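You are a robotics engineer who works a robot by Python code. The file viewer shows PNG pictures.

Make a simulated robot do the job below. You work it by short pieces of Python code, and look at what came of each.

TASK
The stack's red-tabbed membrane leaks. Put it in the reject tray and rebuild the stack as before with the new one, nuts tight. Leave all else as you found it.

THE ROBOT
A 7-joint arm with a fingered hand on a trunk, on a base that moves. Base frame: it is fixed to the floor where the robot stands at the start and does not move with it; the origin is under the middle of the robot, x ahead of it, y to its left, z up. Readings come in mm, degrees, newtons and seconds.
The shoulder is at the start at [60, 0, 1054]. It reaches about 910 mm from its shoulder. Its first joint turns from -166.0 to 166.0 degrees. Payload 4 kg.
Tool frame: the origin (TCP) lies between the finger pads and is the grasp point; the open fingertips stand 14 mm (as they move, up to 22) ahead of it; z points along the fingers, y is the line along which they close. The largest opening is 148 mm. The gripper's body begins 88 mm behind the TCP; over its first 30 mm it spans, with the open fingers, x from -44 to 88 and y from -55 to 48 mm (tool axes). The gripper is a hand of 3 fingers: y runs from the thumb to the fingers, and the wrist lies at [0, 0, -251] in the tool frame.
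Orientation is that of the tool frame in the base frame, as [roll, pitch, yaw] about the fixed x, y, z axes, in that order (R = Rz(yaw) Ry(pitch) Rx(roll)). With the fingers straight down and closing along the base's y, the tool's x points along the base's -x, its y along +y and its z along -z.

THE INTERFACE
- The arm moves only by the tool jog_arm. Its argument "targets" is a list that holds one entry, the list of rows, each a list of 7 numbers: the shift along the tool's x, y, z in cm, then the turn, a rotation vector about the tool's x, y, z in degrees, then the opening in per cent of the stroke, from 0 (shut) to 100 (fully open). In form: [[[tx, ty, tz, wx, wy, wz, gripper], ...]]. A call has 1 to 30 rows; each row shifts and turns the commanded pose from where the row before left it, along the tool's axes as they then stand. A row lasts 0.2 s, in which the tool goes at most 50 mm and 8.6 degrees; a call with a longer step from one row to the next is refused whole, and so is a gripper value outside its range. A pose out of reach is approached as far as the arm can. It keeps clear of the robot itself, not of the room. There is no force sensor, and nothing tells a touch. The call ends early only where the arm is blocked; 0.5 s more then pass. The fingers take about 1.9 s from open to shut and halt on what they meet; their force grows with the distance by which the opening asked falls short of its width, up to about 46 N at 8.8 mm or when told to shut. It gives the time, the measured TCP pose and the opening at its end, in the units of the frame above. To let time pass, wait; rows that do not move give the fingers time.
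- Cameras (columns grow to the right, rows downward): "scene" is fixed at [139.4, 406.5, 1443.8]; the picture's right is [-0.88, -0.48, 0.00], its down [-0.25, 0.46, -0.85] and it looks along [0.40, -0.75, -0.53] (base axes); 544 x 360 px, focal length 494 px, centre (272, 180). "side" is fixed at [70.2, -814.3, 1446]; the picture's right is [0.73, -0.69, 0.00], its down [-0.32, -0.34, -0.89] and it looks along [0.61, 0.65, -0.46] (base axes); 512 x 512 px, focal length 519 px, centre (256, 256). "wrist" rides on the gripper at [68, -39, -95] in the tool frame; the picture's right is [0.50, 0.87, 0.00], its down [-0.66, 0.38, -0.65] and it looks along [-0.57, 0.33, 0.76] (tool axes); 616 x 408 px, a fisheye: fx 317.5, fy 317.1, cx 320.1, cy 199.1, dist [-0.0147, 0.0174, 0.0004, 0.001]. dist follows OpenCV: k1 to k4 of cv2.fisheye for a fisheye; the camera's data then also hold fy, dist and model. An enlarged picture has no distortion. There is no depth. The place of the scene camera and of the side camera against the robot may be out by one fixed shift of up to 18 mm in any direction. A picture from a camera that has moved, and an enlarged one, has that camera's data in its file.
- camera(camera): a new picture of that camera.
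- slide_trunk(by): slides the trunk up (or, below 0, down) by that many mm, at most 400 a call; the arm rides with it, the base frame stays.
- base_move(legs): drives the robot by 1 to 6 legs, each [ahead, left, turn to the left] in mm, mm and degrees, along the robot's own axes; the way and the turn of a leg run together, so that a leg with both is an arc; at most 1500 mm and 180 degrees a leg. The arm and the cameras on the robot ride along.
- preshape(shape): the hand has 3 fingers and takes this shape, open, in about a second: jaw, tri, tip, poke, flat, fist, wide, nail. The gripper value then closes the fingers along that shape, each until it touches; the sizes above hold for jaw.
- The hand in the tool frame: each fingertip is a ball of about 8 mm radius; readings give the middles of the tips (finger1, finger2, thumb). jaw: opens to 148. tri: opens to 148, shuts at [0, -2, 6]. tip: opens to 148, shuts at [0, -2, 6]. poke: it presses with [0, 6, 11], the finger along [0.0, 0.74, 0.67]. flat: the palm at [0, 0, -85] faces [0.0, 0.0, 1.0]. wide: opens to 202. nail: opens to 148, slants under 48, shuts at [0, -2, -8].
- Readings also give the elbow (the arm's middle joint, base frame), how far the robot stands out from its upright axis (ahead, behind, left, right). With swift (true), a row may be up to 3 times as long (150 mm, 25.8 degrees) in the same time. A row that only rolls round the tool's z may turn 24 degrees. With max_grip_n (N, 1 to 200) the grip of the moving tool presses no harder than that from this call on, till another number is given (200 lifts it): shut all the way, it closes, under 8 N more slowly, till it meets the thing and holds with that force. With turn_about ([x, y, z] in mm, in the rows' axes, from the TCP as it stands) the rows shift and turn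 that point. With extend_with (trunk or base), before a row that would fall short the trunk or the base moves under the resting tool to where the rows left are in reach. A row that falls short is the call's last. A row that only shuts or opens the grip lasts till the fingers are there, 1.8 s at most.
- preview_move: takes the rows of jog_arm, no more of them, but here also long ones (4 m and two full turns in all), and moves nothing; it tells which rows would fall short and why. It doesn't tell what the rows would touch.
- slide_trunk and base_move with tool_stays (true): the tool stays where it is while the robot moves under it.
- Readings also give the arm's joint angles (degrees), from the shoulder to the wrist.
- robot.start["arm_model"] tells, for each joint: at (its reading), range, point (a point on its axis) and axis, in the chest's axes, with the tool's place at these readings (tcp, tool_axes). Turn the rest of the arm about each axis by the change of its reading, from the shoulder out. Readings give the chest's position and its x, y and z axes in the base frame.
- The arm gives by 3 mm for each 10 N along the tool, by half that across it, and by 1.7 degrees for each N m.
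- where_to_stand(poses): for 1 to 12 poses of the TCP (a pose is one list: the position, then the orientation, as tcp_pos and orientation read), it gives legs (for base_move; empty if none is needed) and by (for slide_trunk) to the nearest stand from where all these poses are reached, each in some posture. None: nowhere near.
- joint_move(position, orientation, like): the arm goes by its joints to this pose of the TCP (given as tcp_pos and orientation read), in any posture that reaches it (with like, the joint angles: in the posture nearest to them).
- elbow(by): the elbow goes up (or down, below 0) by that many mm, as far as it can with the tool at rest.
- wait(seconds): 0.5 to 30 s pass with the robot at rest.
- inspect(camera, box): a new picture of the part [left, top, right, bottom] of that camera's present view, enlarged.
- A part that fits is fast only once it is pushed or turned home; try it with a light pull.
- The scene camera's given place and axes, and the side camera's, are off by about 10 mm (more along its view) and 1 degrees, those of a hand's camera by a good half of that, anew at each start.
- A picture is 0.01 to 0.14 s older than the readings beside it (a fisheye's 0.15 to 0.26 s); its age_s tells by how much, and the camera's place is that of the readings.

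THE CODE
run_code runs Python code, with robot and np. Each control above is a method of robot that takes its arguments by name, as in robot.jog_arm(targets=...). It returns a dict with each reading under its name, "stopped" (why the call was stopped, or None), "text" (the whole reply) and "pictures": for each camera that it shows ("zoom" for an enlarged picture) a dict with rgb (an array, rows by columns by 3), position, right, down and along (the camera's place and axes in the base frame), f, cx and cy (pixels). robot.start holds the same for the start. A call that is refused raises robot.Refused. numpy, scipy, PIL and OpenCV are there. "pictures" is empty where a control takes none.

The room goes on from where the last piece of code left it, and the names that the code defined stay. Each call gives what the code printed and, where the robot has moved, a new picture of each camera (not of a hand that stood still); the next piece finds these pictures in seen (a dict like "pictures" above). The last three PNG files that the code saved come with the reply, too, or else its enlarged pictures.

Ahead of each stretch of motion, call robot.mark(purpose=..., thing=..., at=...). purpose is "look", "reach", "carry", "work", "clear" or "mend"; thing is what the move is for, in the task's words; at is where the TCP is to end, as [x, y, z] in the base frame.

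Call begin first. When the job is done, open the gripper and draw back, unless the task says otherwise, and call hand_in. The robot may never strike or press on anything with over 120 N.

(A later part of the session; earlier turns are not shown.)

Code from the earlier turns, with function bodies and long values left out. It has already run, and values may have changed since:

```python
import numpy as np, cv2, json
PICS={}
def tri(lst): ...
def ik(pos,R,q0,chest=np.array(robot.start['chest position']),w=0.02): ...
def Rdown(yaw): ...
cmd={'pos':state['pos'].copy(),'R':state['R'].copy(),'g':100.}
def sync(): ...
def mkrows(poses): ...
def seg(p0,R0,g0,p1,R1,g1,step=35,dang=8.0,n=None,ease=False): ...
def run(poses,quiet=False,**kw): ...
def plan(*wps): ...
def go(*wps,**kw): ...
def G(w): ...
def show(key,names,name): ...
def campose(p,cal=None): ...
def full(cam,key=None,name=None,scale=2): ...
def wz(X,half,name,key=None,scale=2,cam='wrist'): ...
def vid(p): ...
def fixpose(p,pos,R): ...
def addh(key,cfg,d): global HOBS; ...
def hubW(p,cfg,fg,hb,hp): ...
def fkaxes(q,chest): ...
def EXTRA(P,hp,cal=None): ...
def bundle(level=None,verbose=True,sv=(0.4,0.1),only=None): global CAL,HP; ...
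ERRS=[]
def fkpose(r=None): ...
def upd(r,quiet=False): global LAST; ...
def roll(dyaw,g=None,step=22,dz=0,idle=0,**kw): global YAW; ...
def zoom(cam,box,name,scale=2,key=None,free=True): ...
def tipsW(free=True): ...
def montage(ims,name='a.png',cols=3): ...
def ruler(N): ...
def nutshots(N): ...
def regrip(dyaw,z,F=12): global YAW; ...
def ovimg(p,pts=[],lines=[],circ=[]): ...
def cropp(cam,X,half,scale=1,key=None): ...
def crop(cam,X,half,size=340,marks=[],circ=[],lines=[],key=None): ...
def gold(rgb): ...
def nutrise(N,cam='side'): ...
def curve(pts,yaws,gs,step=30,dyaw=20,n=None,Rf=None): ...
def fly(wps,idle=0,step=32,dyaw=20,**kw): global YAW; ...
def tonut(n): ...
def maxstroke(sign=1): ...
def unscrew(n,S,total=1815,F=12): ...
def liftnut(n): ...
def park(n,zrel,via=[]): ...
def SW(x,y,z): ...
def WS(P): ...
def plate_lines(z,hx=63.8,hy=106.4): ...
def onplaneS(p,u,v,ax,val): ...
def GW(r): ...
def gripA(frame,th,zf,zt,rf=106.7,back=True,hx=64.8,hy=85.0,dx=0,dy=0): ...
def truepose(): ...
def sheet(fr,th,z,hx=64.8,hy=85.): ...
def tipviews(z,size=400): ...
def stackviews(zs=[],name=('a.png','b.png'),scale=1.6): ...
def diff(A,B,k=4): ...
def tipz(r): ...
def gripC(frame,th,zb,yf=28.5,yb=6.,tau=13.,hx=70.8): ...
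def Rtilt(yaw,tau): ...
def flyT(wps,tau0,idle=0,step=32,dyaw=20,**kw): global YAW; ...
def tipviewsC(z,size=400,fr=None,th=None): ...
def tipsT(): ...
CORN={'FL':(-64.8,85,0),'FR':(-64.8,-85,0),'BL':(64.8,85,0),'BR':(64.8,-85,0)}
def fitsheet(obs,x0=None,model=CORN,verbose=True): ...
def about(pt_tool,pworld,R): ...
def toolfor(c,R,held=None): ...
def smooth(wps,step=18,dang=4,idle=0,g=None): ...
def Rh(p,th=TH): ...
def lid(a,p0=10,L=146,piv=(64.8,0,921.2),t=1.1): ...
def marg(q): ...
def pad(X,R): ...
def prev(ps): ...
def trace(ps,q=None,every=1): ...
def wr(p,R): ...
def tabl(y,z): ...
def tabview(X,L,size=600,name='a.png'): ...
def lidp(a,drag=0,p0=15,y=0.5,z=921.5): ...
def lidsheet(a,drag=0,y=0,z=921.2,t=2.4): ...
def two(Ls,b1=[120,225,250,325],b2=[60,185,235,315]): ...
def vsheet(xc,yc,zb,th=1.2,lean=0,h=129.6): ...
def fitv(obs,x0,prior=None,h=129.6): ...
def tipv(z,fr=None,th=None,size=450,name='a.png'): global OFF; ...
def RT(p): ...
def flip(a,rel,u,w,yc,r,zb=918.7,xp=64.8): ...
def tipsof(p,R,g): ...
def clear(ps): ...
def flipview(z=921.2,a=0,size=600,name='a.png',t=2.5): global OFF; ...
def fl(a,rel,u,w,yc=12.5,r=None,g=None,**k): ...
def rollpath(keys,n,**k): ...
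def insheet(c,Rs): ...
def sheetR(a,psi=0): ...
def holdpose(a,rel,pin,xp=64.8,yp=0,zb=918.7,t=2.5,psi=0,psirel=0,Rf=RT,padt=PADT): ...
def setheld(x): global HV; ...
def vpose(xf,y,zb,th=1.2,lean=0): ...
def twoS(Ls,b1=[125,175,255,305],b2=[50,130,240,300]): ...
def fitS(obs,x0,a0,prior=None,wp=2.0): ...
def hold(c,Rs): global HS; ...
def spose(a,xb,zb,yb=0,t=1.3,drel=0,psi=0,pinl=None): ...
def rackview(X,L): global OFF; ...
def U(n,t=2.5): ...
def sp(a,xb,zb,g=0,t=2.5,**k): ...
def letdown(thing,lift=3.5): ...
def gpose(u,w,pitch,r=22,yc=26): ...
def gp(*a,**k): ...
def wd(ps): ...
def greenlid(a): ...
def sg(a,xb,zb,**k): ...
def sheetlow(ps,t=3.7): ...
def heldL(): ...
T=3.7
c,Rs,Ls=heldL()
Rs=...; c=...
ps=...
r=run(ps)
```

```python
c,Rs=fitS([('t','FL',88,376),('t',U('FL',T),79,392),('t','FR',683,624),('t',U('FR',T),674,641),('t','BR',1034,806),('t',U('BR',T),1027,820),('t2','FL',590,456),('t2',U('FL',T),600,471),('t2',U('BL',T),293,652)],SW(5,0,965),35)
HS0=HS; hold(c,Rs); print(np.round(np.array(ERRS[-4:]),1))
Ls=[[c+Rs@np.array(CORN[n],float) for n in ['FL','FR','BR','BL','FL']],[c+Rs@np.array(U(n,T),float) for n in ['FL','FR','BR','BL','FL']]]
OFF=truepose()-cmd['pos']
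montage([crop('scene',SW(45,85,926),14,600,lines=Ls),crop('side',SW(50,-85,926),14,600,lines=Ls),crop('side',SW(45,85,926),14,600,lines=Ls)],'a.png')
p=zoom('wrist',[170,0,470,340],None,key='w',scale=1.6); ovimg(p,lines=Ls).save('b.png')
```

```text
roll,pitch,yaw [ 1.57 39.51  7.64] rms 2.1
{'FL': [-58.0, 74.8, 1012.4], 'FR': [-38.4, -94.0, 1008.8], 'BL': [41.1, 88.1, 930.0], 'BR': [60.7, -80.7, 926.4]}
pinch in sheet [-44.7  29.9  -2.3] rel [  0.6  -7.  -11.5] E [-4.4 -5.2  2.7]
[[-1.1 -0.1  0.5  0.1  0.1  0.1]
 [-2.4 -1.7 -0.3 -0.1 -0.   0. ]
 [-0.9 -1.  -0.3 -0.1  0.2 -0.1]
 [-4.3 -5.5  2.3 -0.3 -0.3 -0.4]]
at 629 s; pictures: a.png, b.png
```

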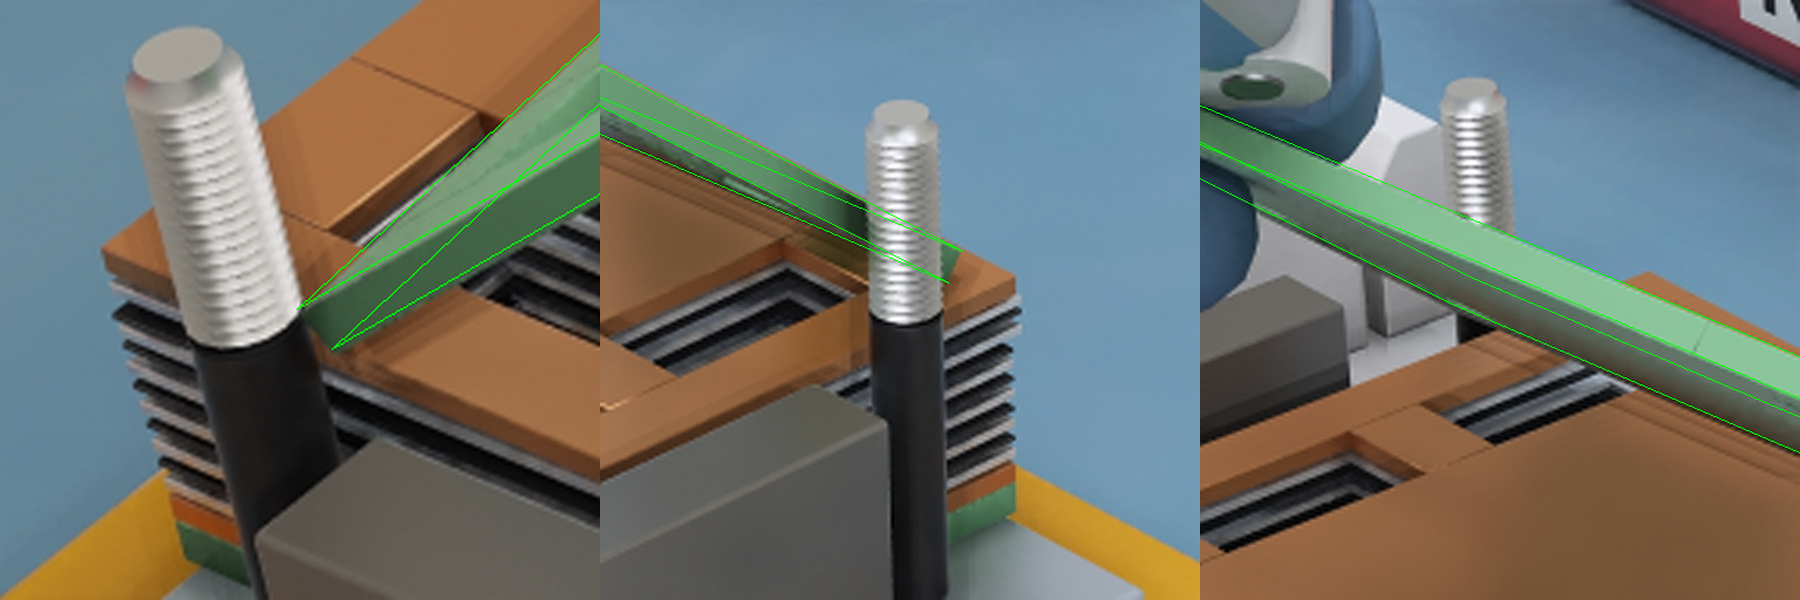

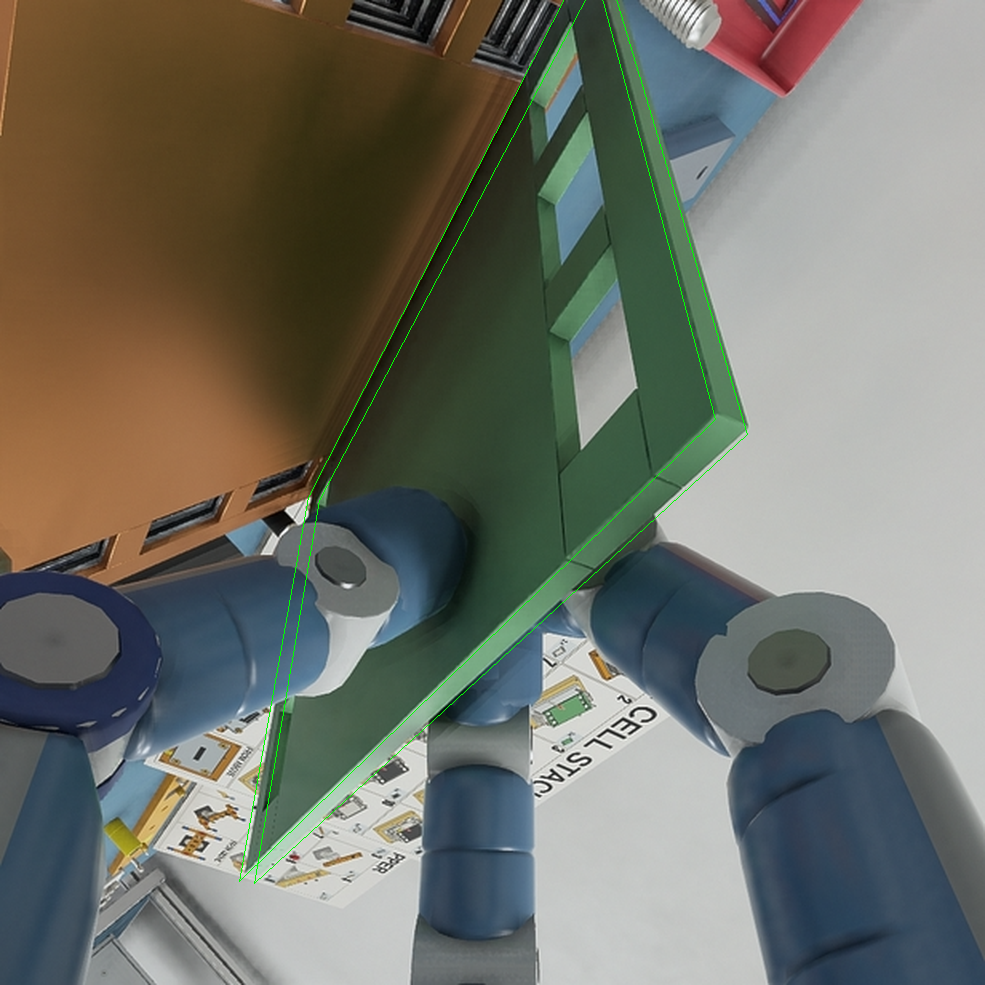

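```python
E=np.array([-1.5,-2.0,0.5])
ps=smooth([sg(40,45.5,925.4,yb=2.6,psi=6),sg(41.5,42,924.6,yb=-0.2,psi=3.2)],step=3,dang=1.2,idle=2)
print(len(ps),wd(ps),prev(ps)); sheetlow(ps)
robot.mark(purpose='mend',thing='green insulator',at=list(ps[-1][0]))
r=run(ps); print(r['fingertips'], truepose()-cmd['pos'])
c,Rs,Ls=heldL(); Ls.append([c+Rs@np.array(U(n,T),float) for n in ['FL','FR','BR','BL','FL']])
twoS(Ls,[130,190,255,310],[60,190,190,300])
p=zoom('wrist',[170,0,470,340],None,key='w',scale=1.6); ovimg(p,lines=Ls).save('c.png')
```

```text
9 (291, 296) every row is in reach
fingertips at the last pose, as now bent (base frame): [[573.0, -13.0, 1004.0], [572.0, -24.0, 1004.0], [563.0, -19.0, 993.0]]
[ 571.  -17. 1000.] [[61.0, -78.0, 922.0], [41.0, 91.0, 925.0]]
[ 569.  -18. 1001.] [[58.0, -80.0, 923.0], [39.0, 89.0, 925.0]]
[ 567.  -19. 1002.] [[55.0, -82.0, 925.0], [37.0, 87.0, 925.0]]
[ 566.  -18. 1002.] [[53.0, -83.0, 926.0], [37.0, 86.0, 925.0]]
[ 566.  -18. 1003.] [[50.0, -84.0, 926.0], [37.0, 85.0, 925.0]]
[ 566.  -17. 1003.] [[48.0, -85.0, 925.0], [37.0, 85.0, 925.0]]
[ 566.  -17. 1003.] [[47.0, -85.0, 925.0], [37.0, 85.0, 925.0]]
[ 566.  -17. 1003.] [[47.0, -85.0, 925.0], [37.0, 85.0, 925.0]]
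[ 566.  -17. 1003.] [[47.0, -85.0, 925.0], [37.0, 85.0, 925.0]]
t 630.9 cmd [ 566.3  -16.9 1003.3] err [-2.7 -2.2 -0.3] [ 0.  -0.1  0.1] fkerr [-1.7 -1.5  1.6] w 4.4 r [6.8 9.  8.8] z [5.1 6.  3.3] q [-39.4, 51.9, -69.7, 140.9, 145.2, 61.9, -130.1] 
[[5.2, 4.4, 5.1], [-6.6, 6.1, 6.0], [-0.5, -8.8, 3.3]] [-1.96 -2.04  0.78]
at 631 s; pictures: scene, wrist, side, a.png, b.png, c.png
```

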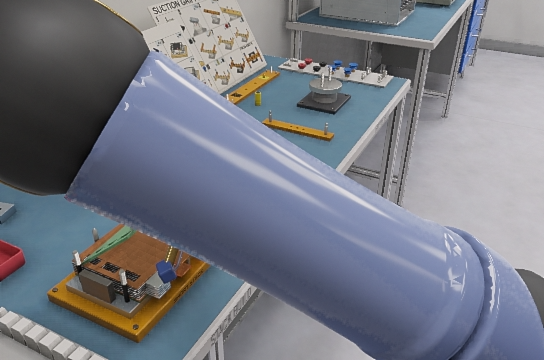

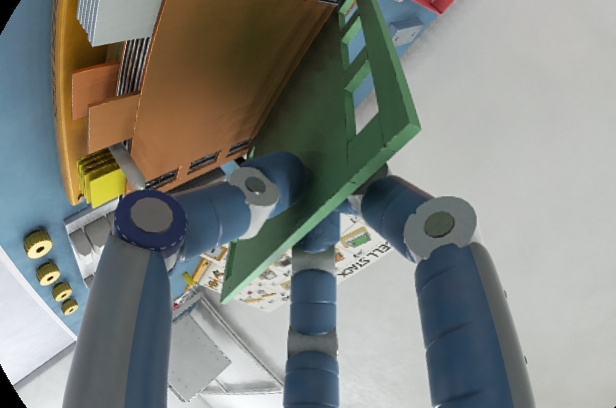

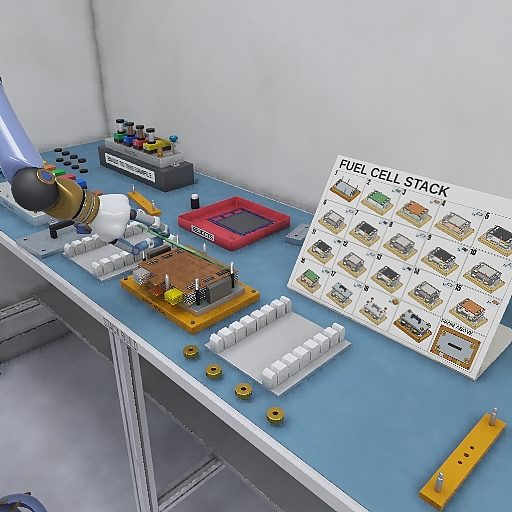

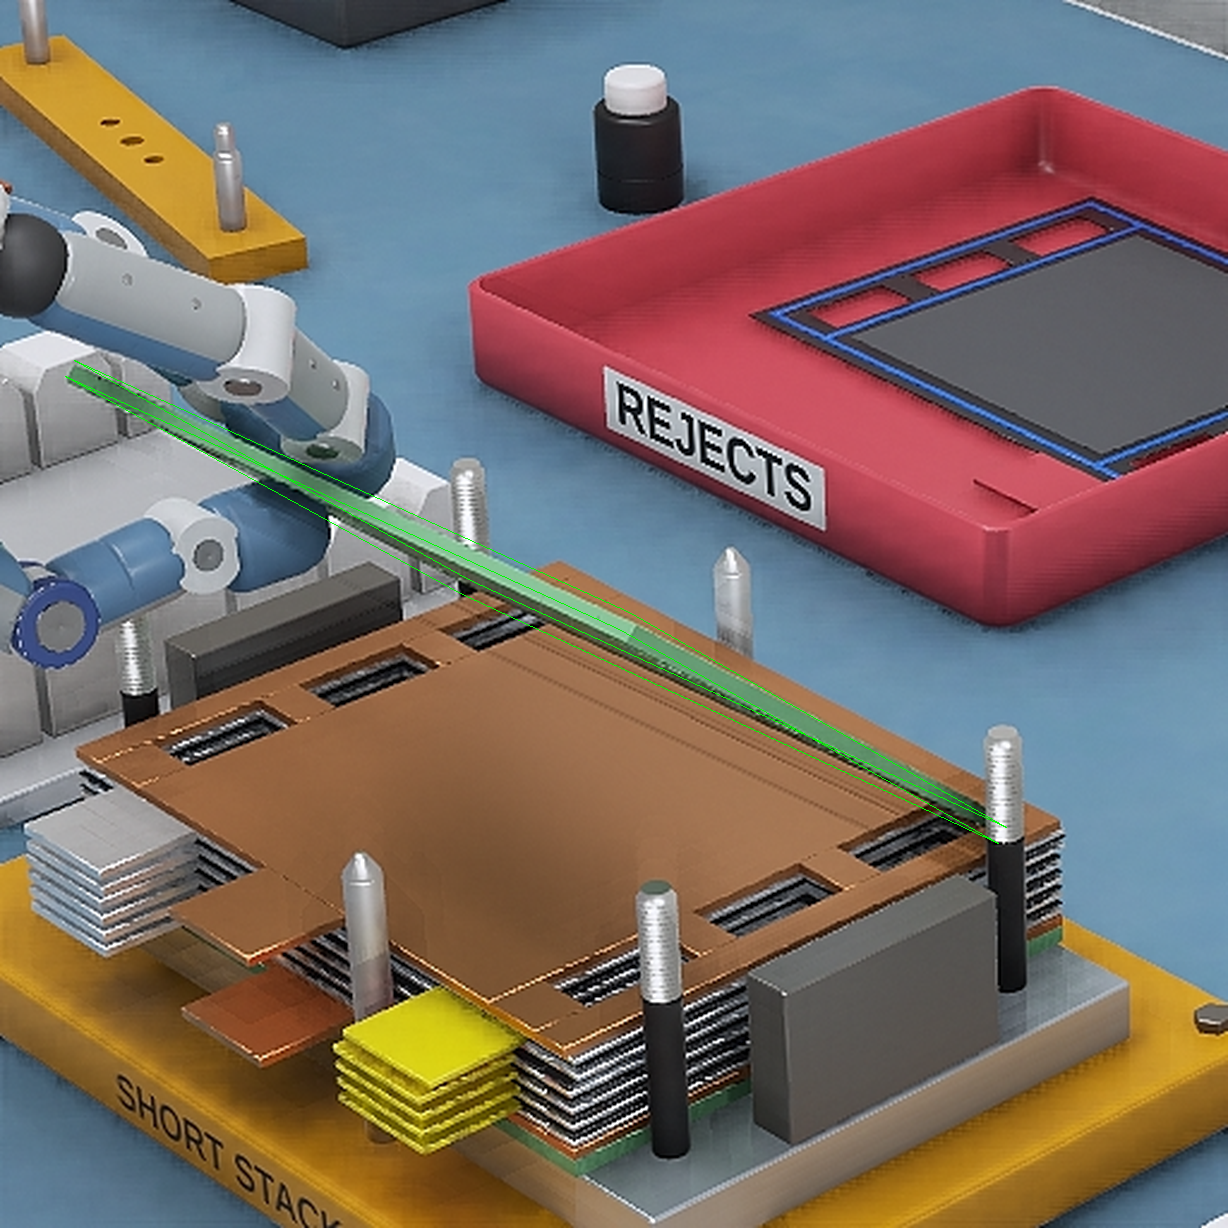

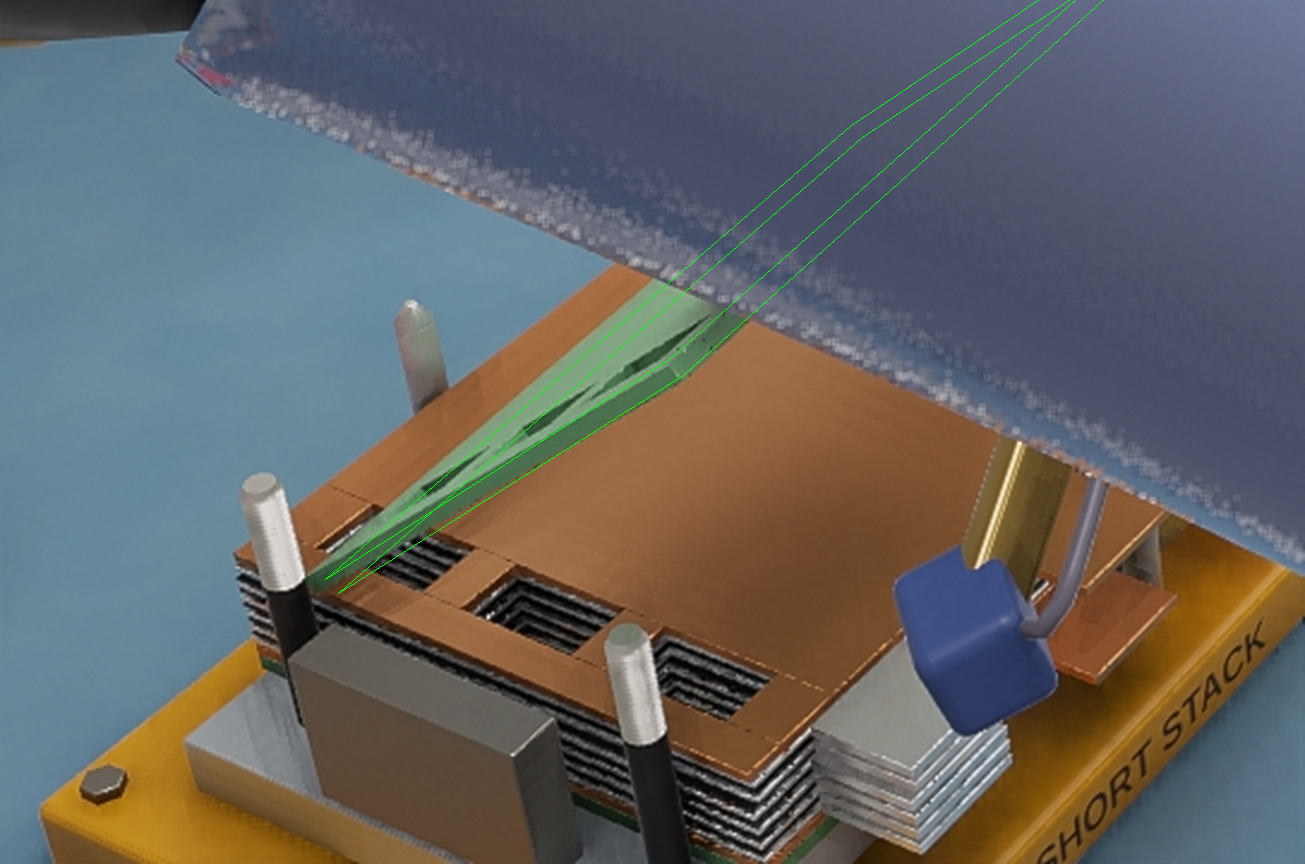

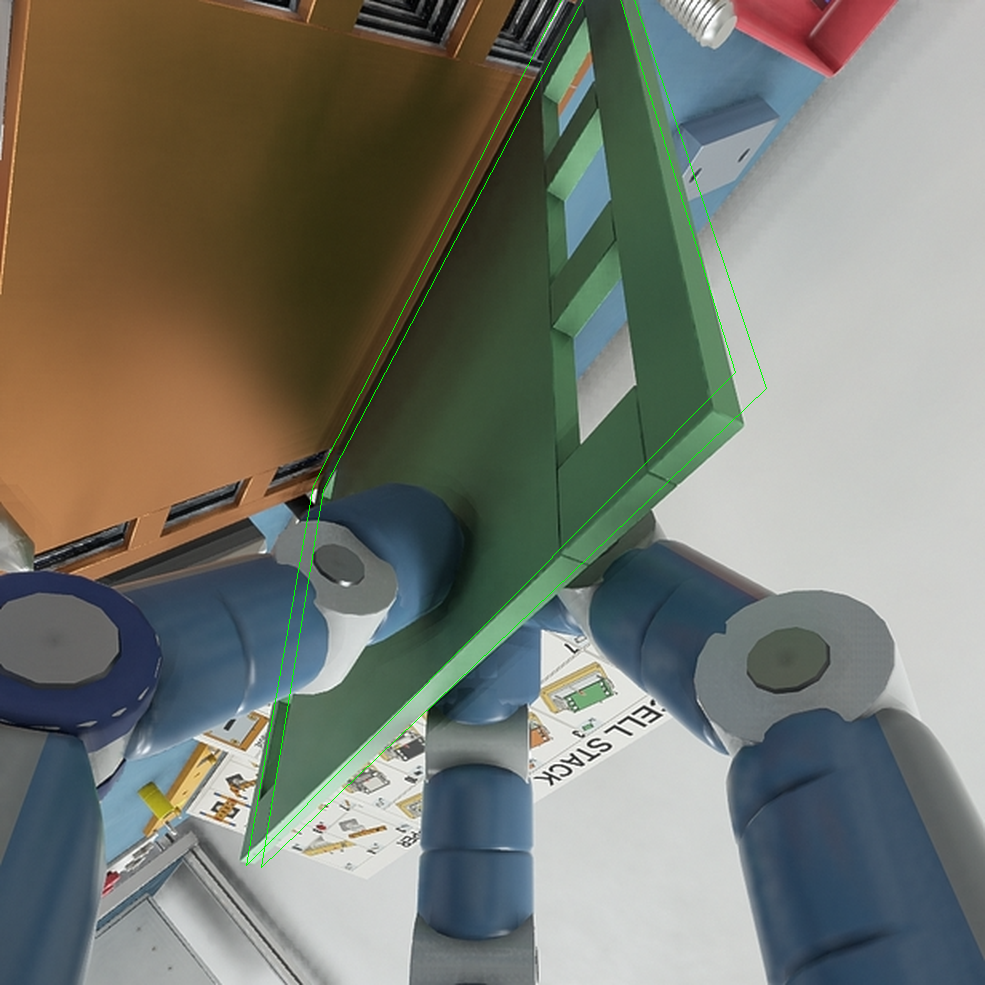

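```python
OFF=truepose()-cmd['pos']; fixpose(PICS['w'],cmd['pos']+OFF,cmd['R'])
obs=[('t','FL',77,364),('t',U('FL',T),67,379),('t','FR',637,627),('t',U('FR',T),628,643),('t2','FL',671,366),('t2',U('FL',T),683,379),('t2','BL',307,580),('t2',U('BL',T),318,594)]
c,Rs=fitS(obs,c,40)
c,Rs=fitS(obs+[('w','FR',252,856),('w',U('FR',T),241,861)],c,40)
hold(c,Rs)
Ls=[[c+Rs@np.array(CORN[n],float) for n in ['FL','FR','BR','BL','FL']],[c+Rs@np.array(U(n,T),float) for n in ['FL','FR','BR','BL','FL']]]
montage([crop('scene',SW(45,85,926),14,600,lines=Ls),crop('side',SW(50,-85,926),14,600,lines=Ls),crop('wrist',SW(45,-75,926),30,600,lines=Ls)],'a.png')
ovimg('w',lines=Ls).save('b.png')
```

```text
roll,pitch,yaw [ 1.25 40.21  4.62] rms 1.1
{'FL': [-57.5, 79.5, 1012.6], 'FR': [-46.2, -90.1, 1009.8], 'BL': [41.1, 87.5, 928.9], 'BR': [52.4, -82.1, 926.1]}
roll,pitch,yaw [ 1.39 40.22  4.87] rms 2.3
{'FL': [-57.5, 79.6, 1012.6], 'FR': [-45.7, -90.0, 1009.4], 'BL': [41.1, 88.0, 928.9], 'BR': [52.9, -81.6, 925.7]}
pinch in sheet [-46.8  29.3  -1.9] rel [  0.1  -5.8 -12.8] E [-2.  -2.   0.8]
at 631 s; pictures: a.png, b.png
```

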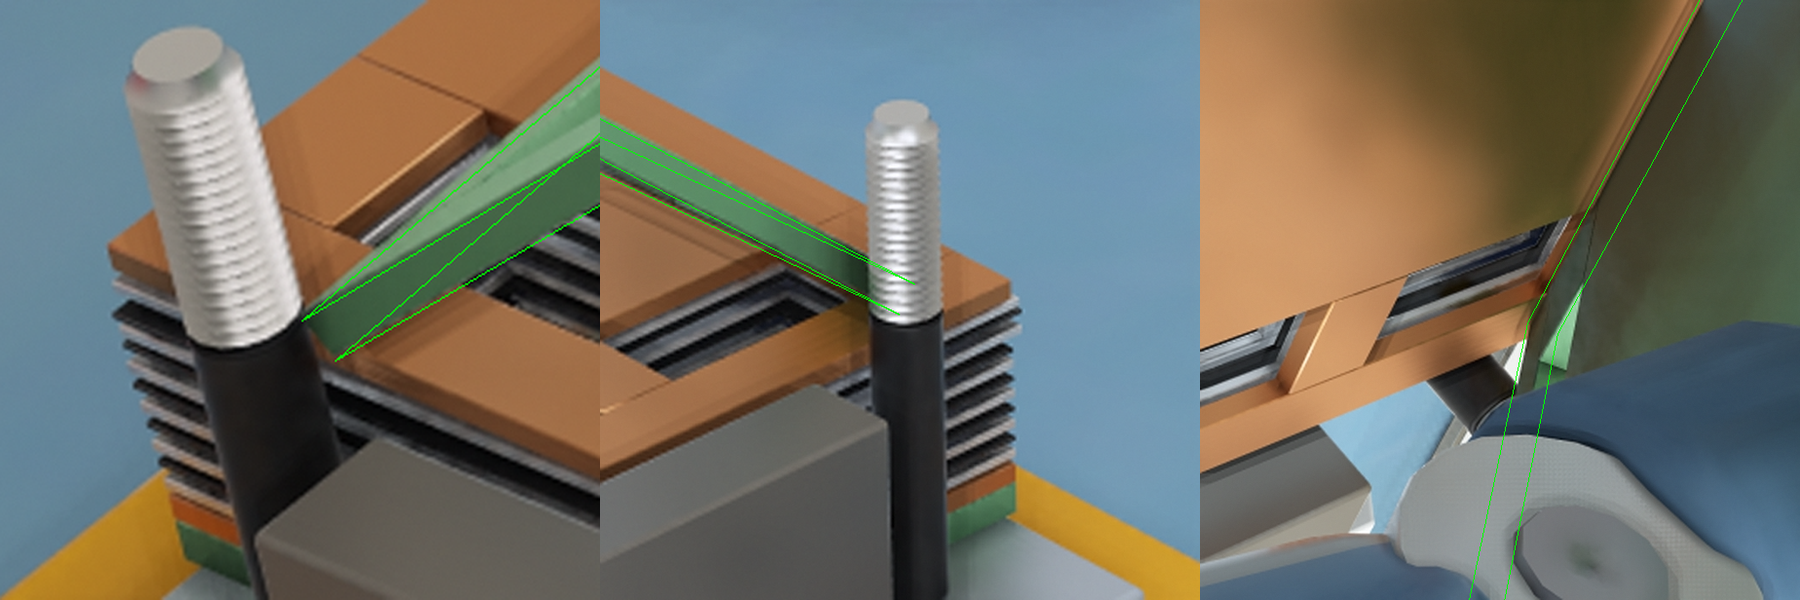

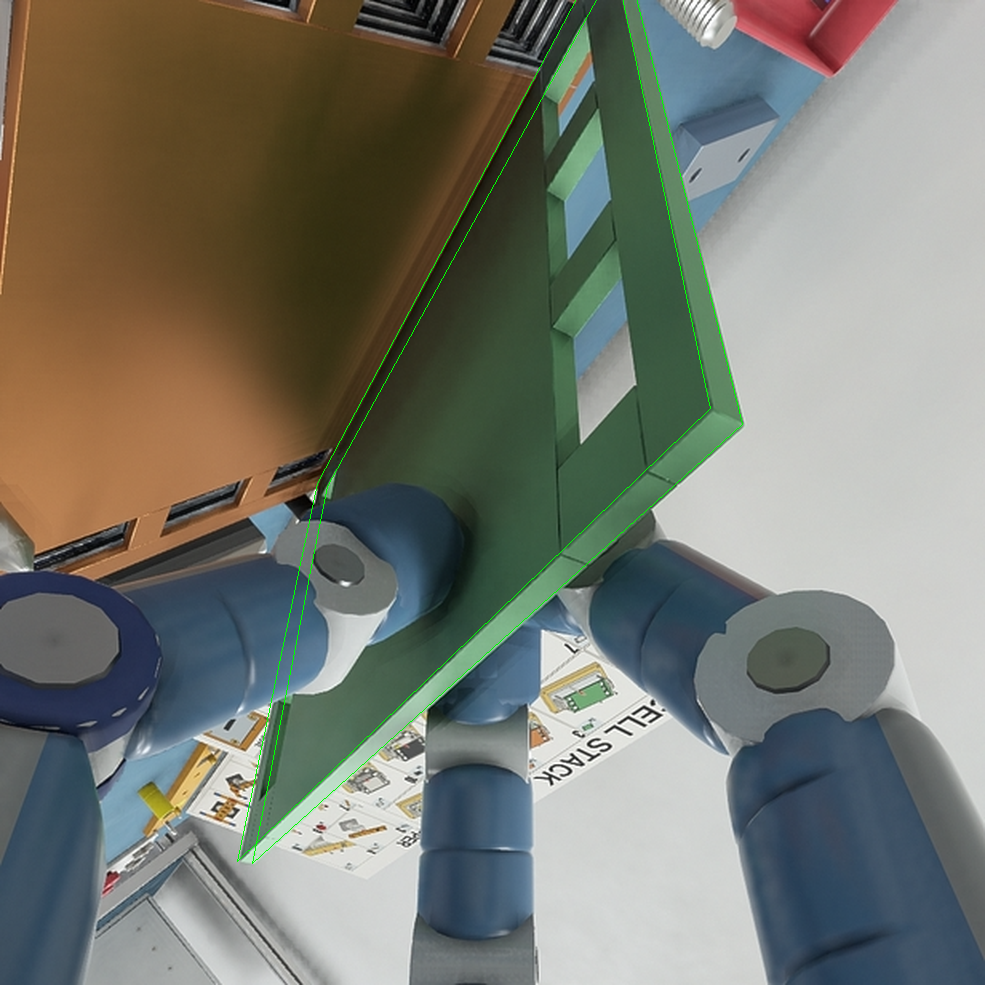

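```python
E=np.array([-1.8,-1.9,0.6])
ps=smooth([sg(40.5,42.5,927.5,yb=2,psi=4.5),sg(41,41.5,928,yb=-2,psi=3.4)],step=2.5,dang=1.2,idle=2)
print(len(ps),wd(ps)); sheetlow(ps)
r=run(ps); print(r['fingertips'], truepose()-cmd['pos']); OFF=truepose()-cmd['pos']
c,Rs,Ls=heldL(); Ls.append([c+Rs@np.array(U(n,T),float) for n in ['FL','FR','BR','BL','FL']])
twoS(Ls,[130,190,255,310],[60,190,190,300])
montage([crop('scene',SW(45,85,926),14,600,lines=Ls),crop('side',SW(50,-85,926),14,600,lines=Ls),crop('wrist',SW(45,-75,926),30,600,lines=Ls)],'c.png')
```

```text
7 (289, 291)
[ 566.  -17. 1004.] [[50.0, -82.0, 924.0], [38.0, 88.0, 926.0]]
[ 565.  -17. 1005.] [[50.0, -82.0, 926.0], [37.0, 87.0, 927.0]]
[ 564.  -18. 1007.] [[49.0, -83.0, 928.0], [36.0, 86.0, 928.0]]
[ 564.  -19. 1007.] [[47.0, -86.0, 928.0], [36.0, 84.0, 928.0]]
[ 564.  -20. 1008.] [[47.0, -87.0, 928.0], [36.0, 83.0, 928.0]]
[ 564.  -20. 1008.] [[47.0, -87.0, 928.0], [36.0, 83.0, 928.0]]
[ 564.  -20. 1008.] [[47.0, -87.0, 928.0], [36.0, 83.0, 928.0]]
t 632.4 cmd [ 564.2  -19.8 1007.6] err [-1.6  0.1 -0.2] [ 0.1 -0.1  0.5] fkerr [-1.  -0.   0.7] w 4.4 r [ 6.8  9.  10. ] z [5.1 6.  3.3] q [-40.5, 51.3, -71.0, 140.9, 143.9, 60.2, -129.9] 
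[[5.2, 4.4, 5.1], [-6.6, 6.1, 6.0], [-0.8, -10.0, 3.3]] [-1.67 -0.81  0.57]
at 632 s; pictures: scene, wrist, side, a.png, b.png, c.png
```

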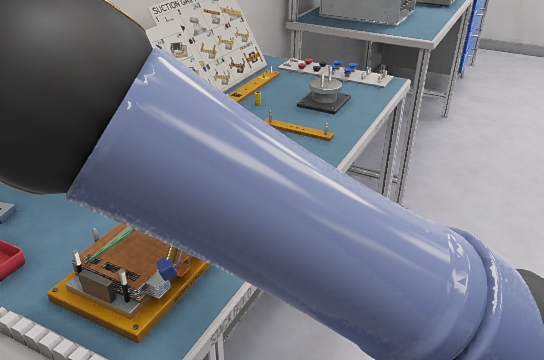

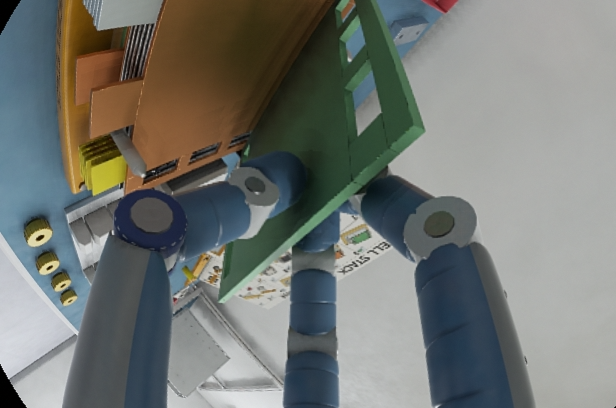

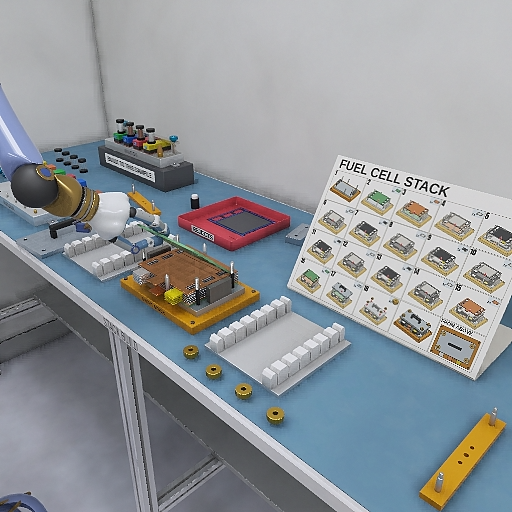

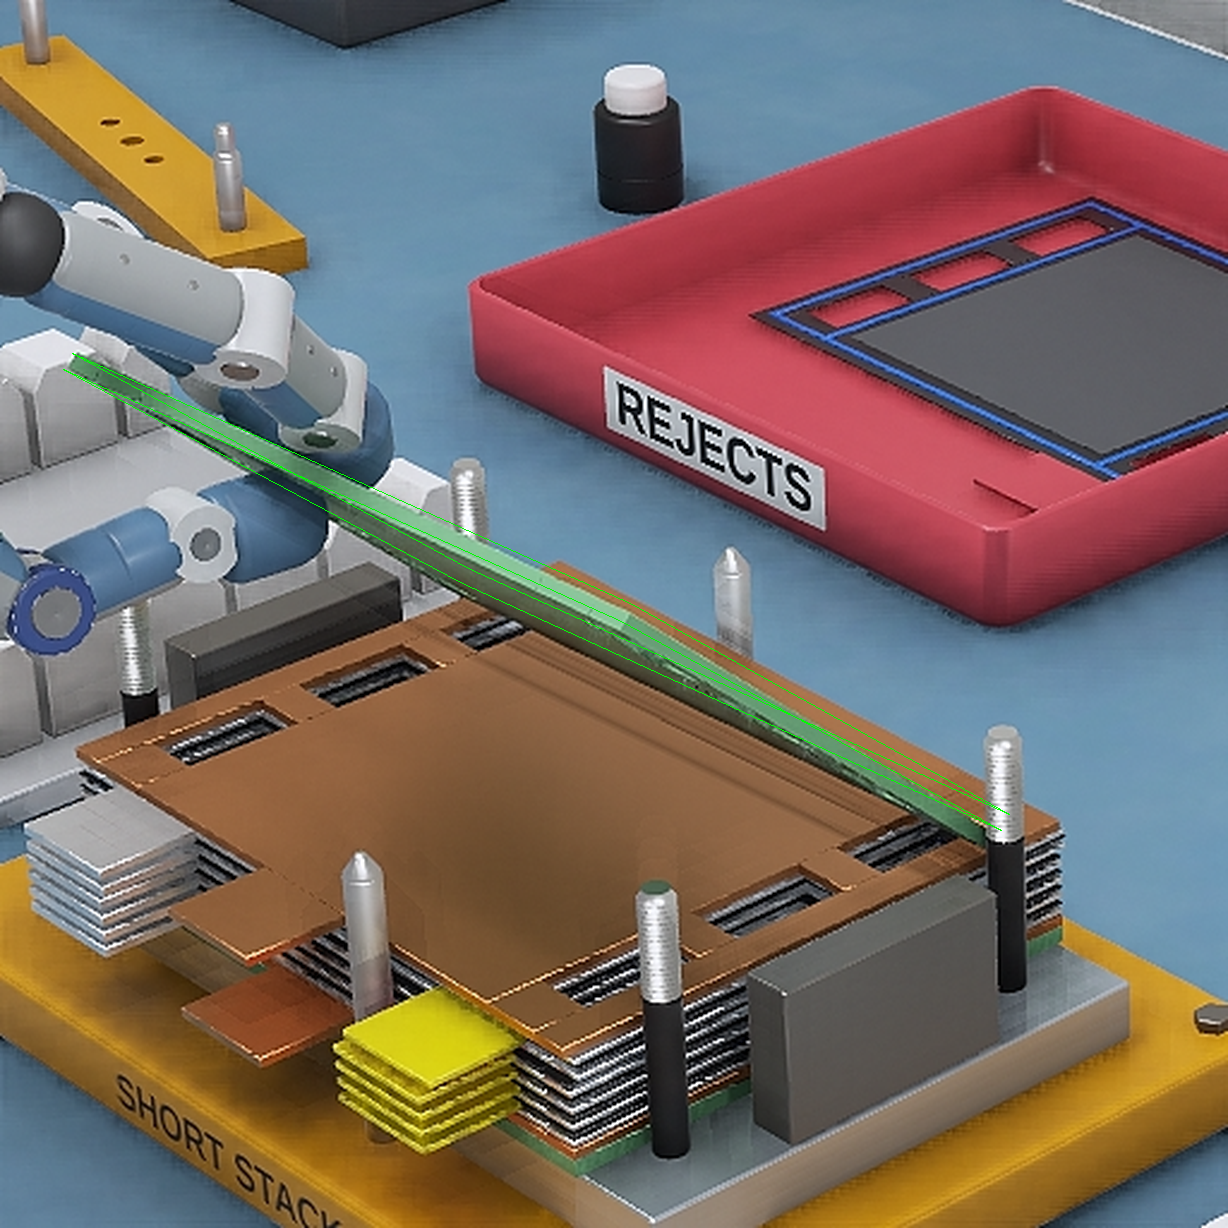

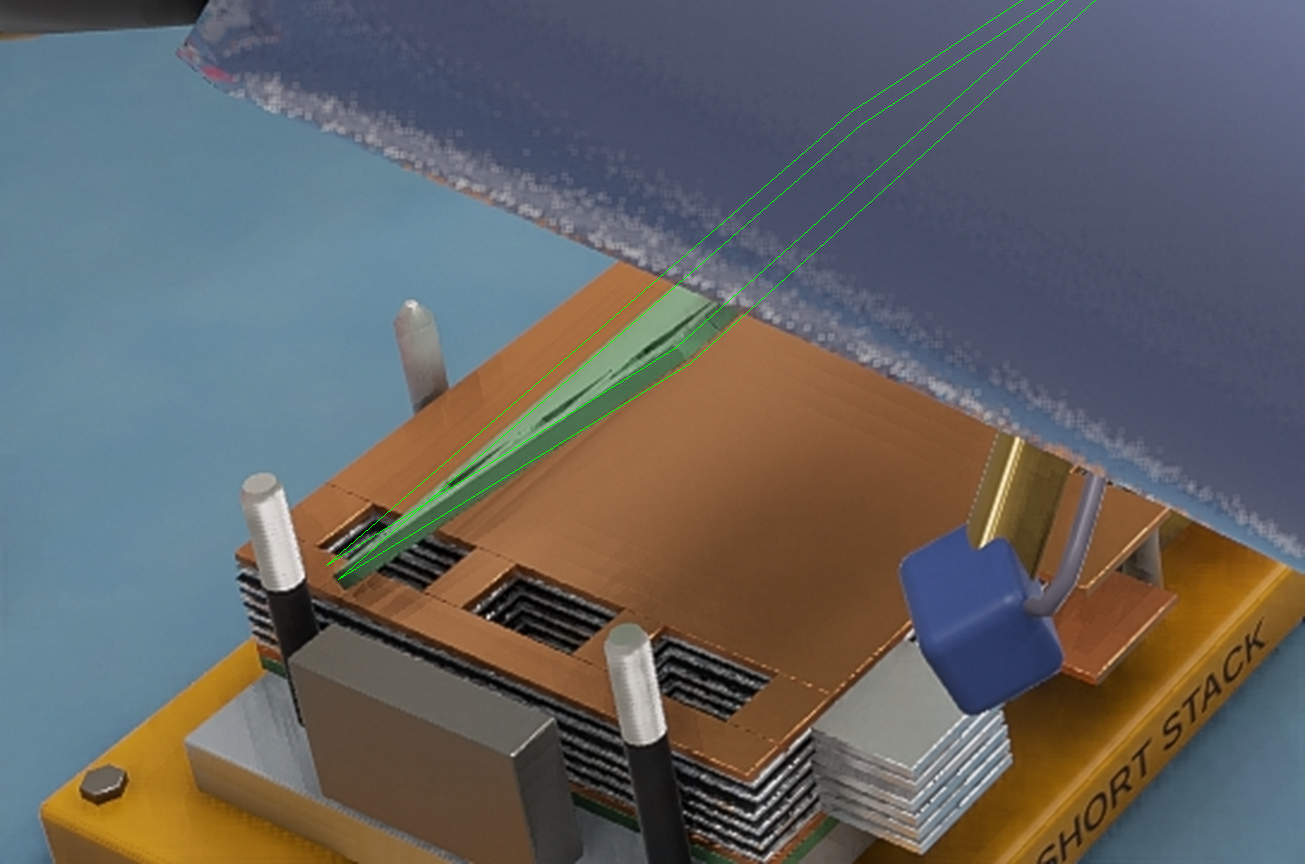

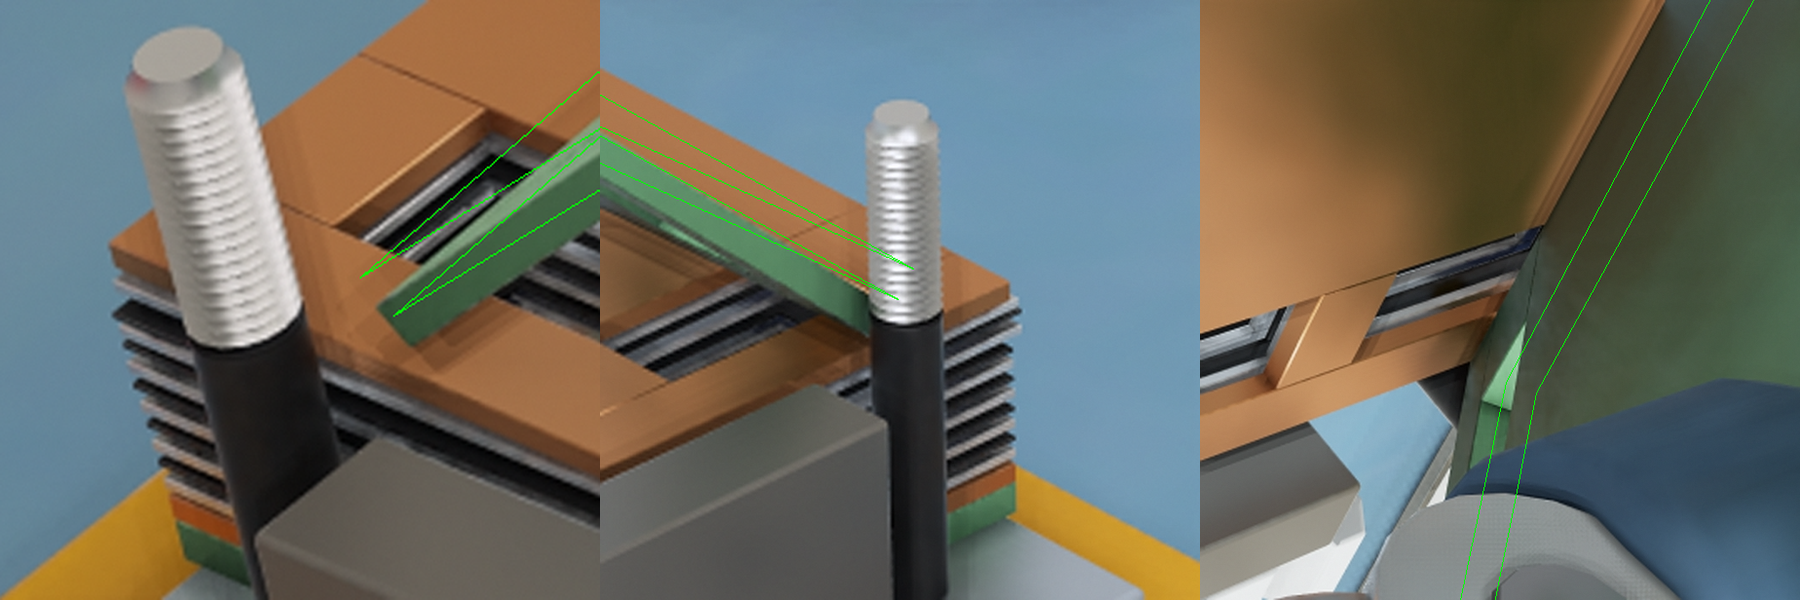

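```python
obs=[('t','FL',77,357),('t',U('FL',T),67,372),('t','FR',630,616),('t',U('FR',T),621,631),('t2','FL',676,349),('t2',U('FL',T),689,363),('t2','BL',335,576),('t2',U('BL',T),346,589)]
c,Rs=fitS(obs,c,41); hold(c,Rs)
Ls=[[c+Rs@np.array(CORN[n],float) for n in ['FL','FR','BR','BL','FL']],[c+Rs@np.array(U(n,T),float) for n in ['FL','FR','BR','BL','FL']]]
print([np.round(WS(x),1) for x in Ls[1]])
montage([crop('side',SW(42,-85,926),8,700,lines=Ls),crop('wrist',SW(42,-82,926),18,700,lines=Ls),crop('side',SW(42,-85,926),8,700),crop('wrist',SW(42,-82,926),18,700)],'a.png',cols=2)
```

```text
roll,pitch,yaw [ 0.56 42.08  3.38] rms 0.8
{'FL': [-57.9, 77.9, 1015.0], 'FR': [-49.0, -91.9, 1013.8], 'BL': [38.1, 83.6, 928.2], 'BR': [47.0, -86.2, 927.0]}
pinch in sheet [-47.7  29.7  -0.9] rel [ -0.4  -6.9 -12.8] E [-1.7 -0.8  0.6]
[array([ -60.4,   77.8, 1012.3]), array([ -51.5,  -92. , 1011.1]), array([ 44.5, -86.3, 924.2]), array([ 35.6,  83.5, 925.4]), array([ -60.4,   77.8, 1012.3])]
at 632 s; pictures: a.png
```

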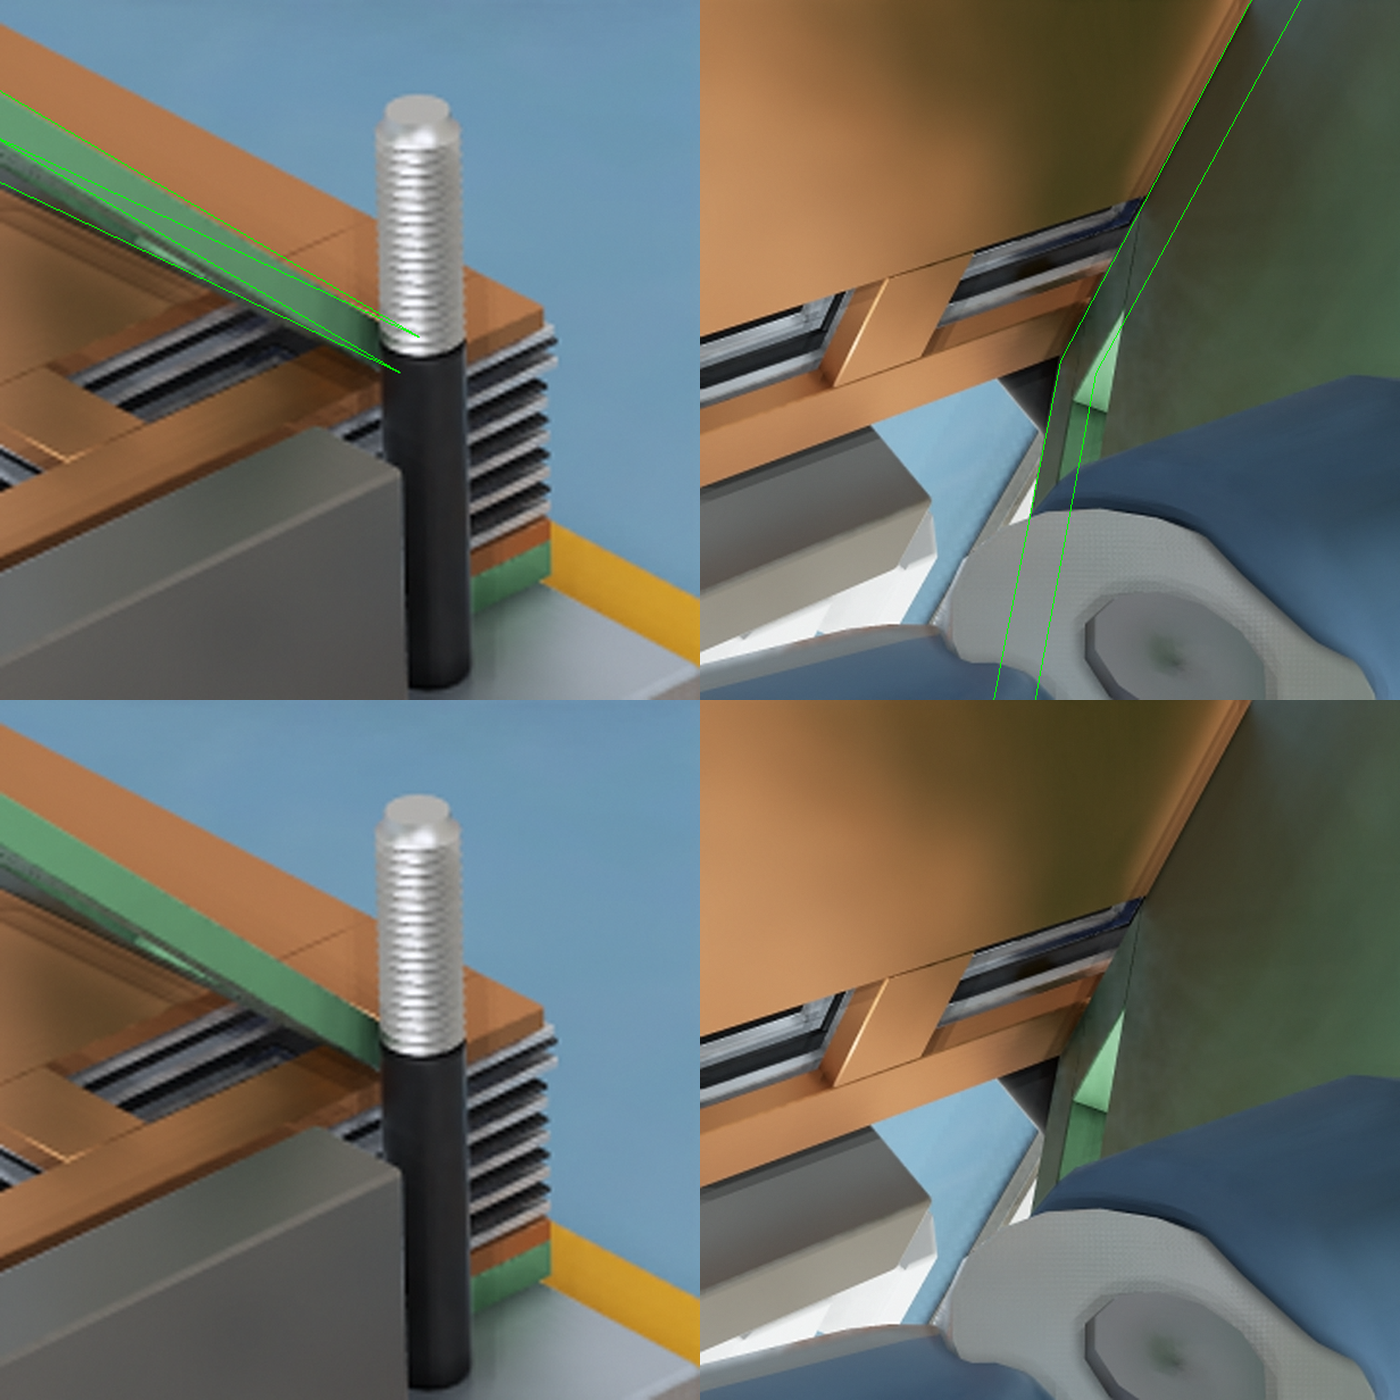

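```python
E=truepose()-cmd['pos']
ps=smooth([sg(42,44,926.8,yb=-1.3,psi=2.8),sg(42,51,926.8,yb=-1.0,psi=1.9)],step=2.5,dang=1.2,idle=2)
print(len(ps),wd(ps)); 
r=run(ps); print(r['fingertips'], truepose()-cmd['pos']); OFF=truepose()-cmd['pos']
c,Rs,Ls=heldL(); Ls.append([c+Rs@np.array(U(n,T),float) for n in ['FL','FR','BR','BL','FL']])
twoS(Ls,[130,190,255,310],[60,190,190,300])
montage([crop('scene',SW(45,85,926),14,600,lines=Ls),crop('side',SW(50,-85,926),14,600,lines=Ls),crop('wrist',SW(45,-75,926),30,600,lines=Ls)],'c.png')
```

```text
9 (291, 299)
t 634.3 cmd [ 575.5  -16.9 1009.2] err [-1.9 -1.8 -1. ] [ 0.3 -0.1  0.5] fkerr [-1.9 -2.3  0.6] w 4.4 r [ 6.8  9.  10. ] z [5.1 6.  3.3] q [-41.6, 51.7, -70.8, 139.3, 145.1, 57.4, -128.5] 
[[5.2, 4.4, 5.1], [-6.6, 6.1, 6.0], [-0.8, -10.0, 3.3]] [-2.27 -2.81  0.15]
at 634 s; pictures: scene, wrist, side, a.png, b.png, c.png
```

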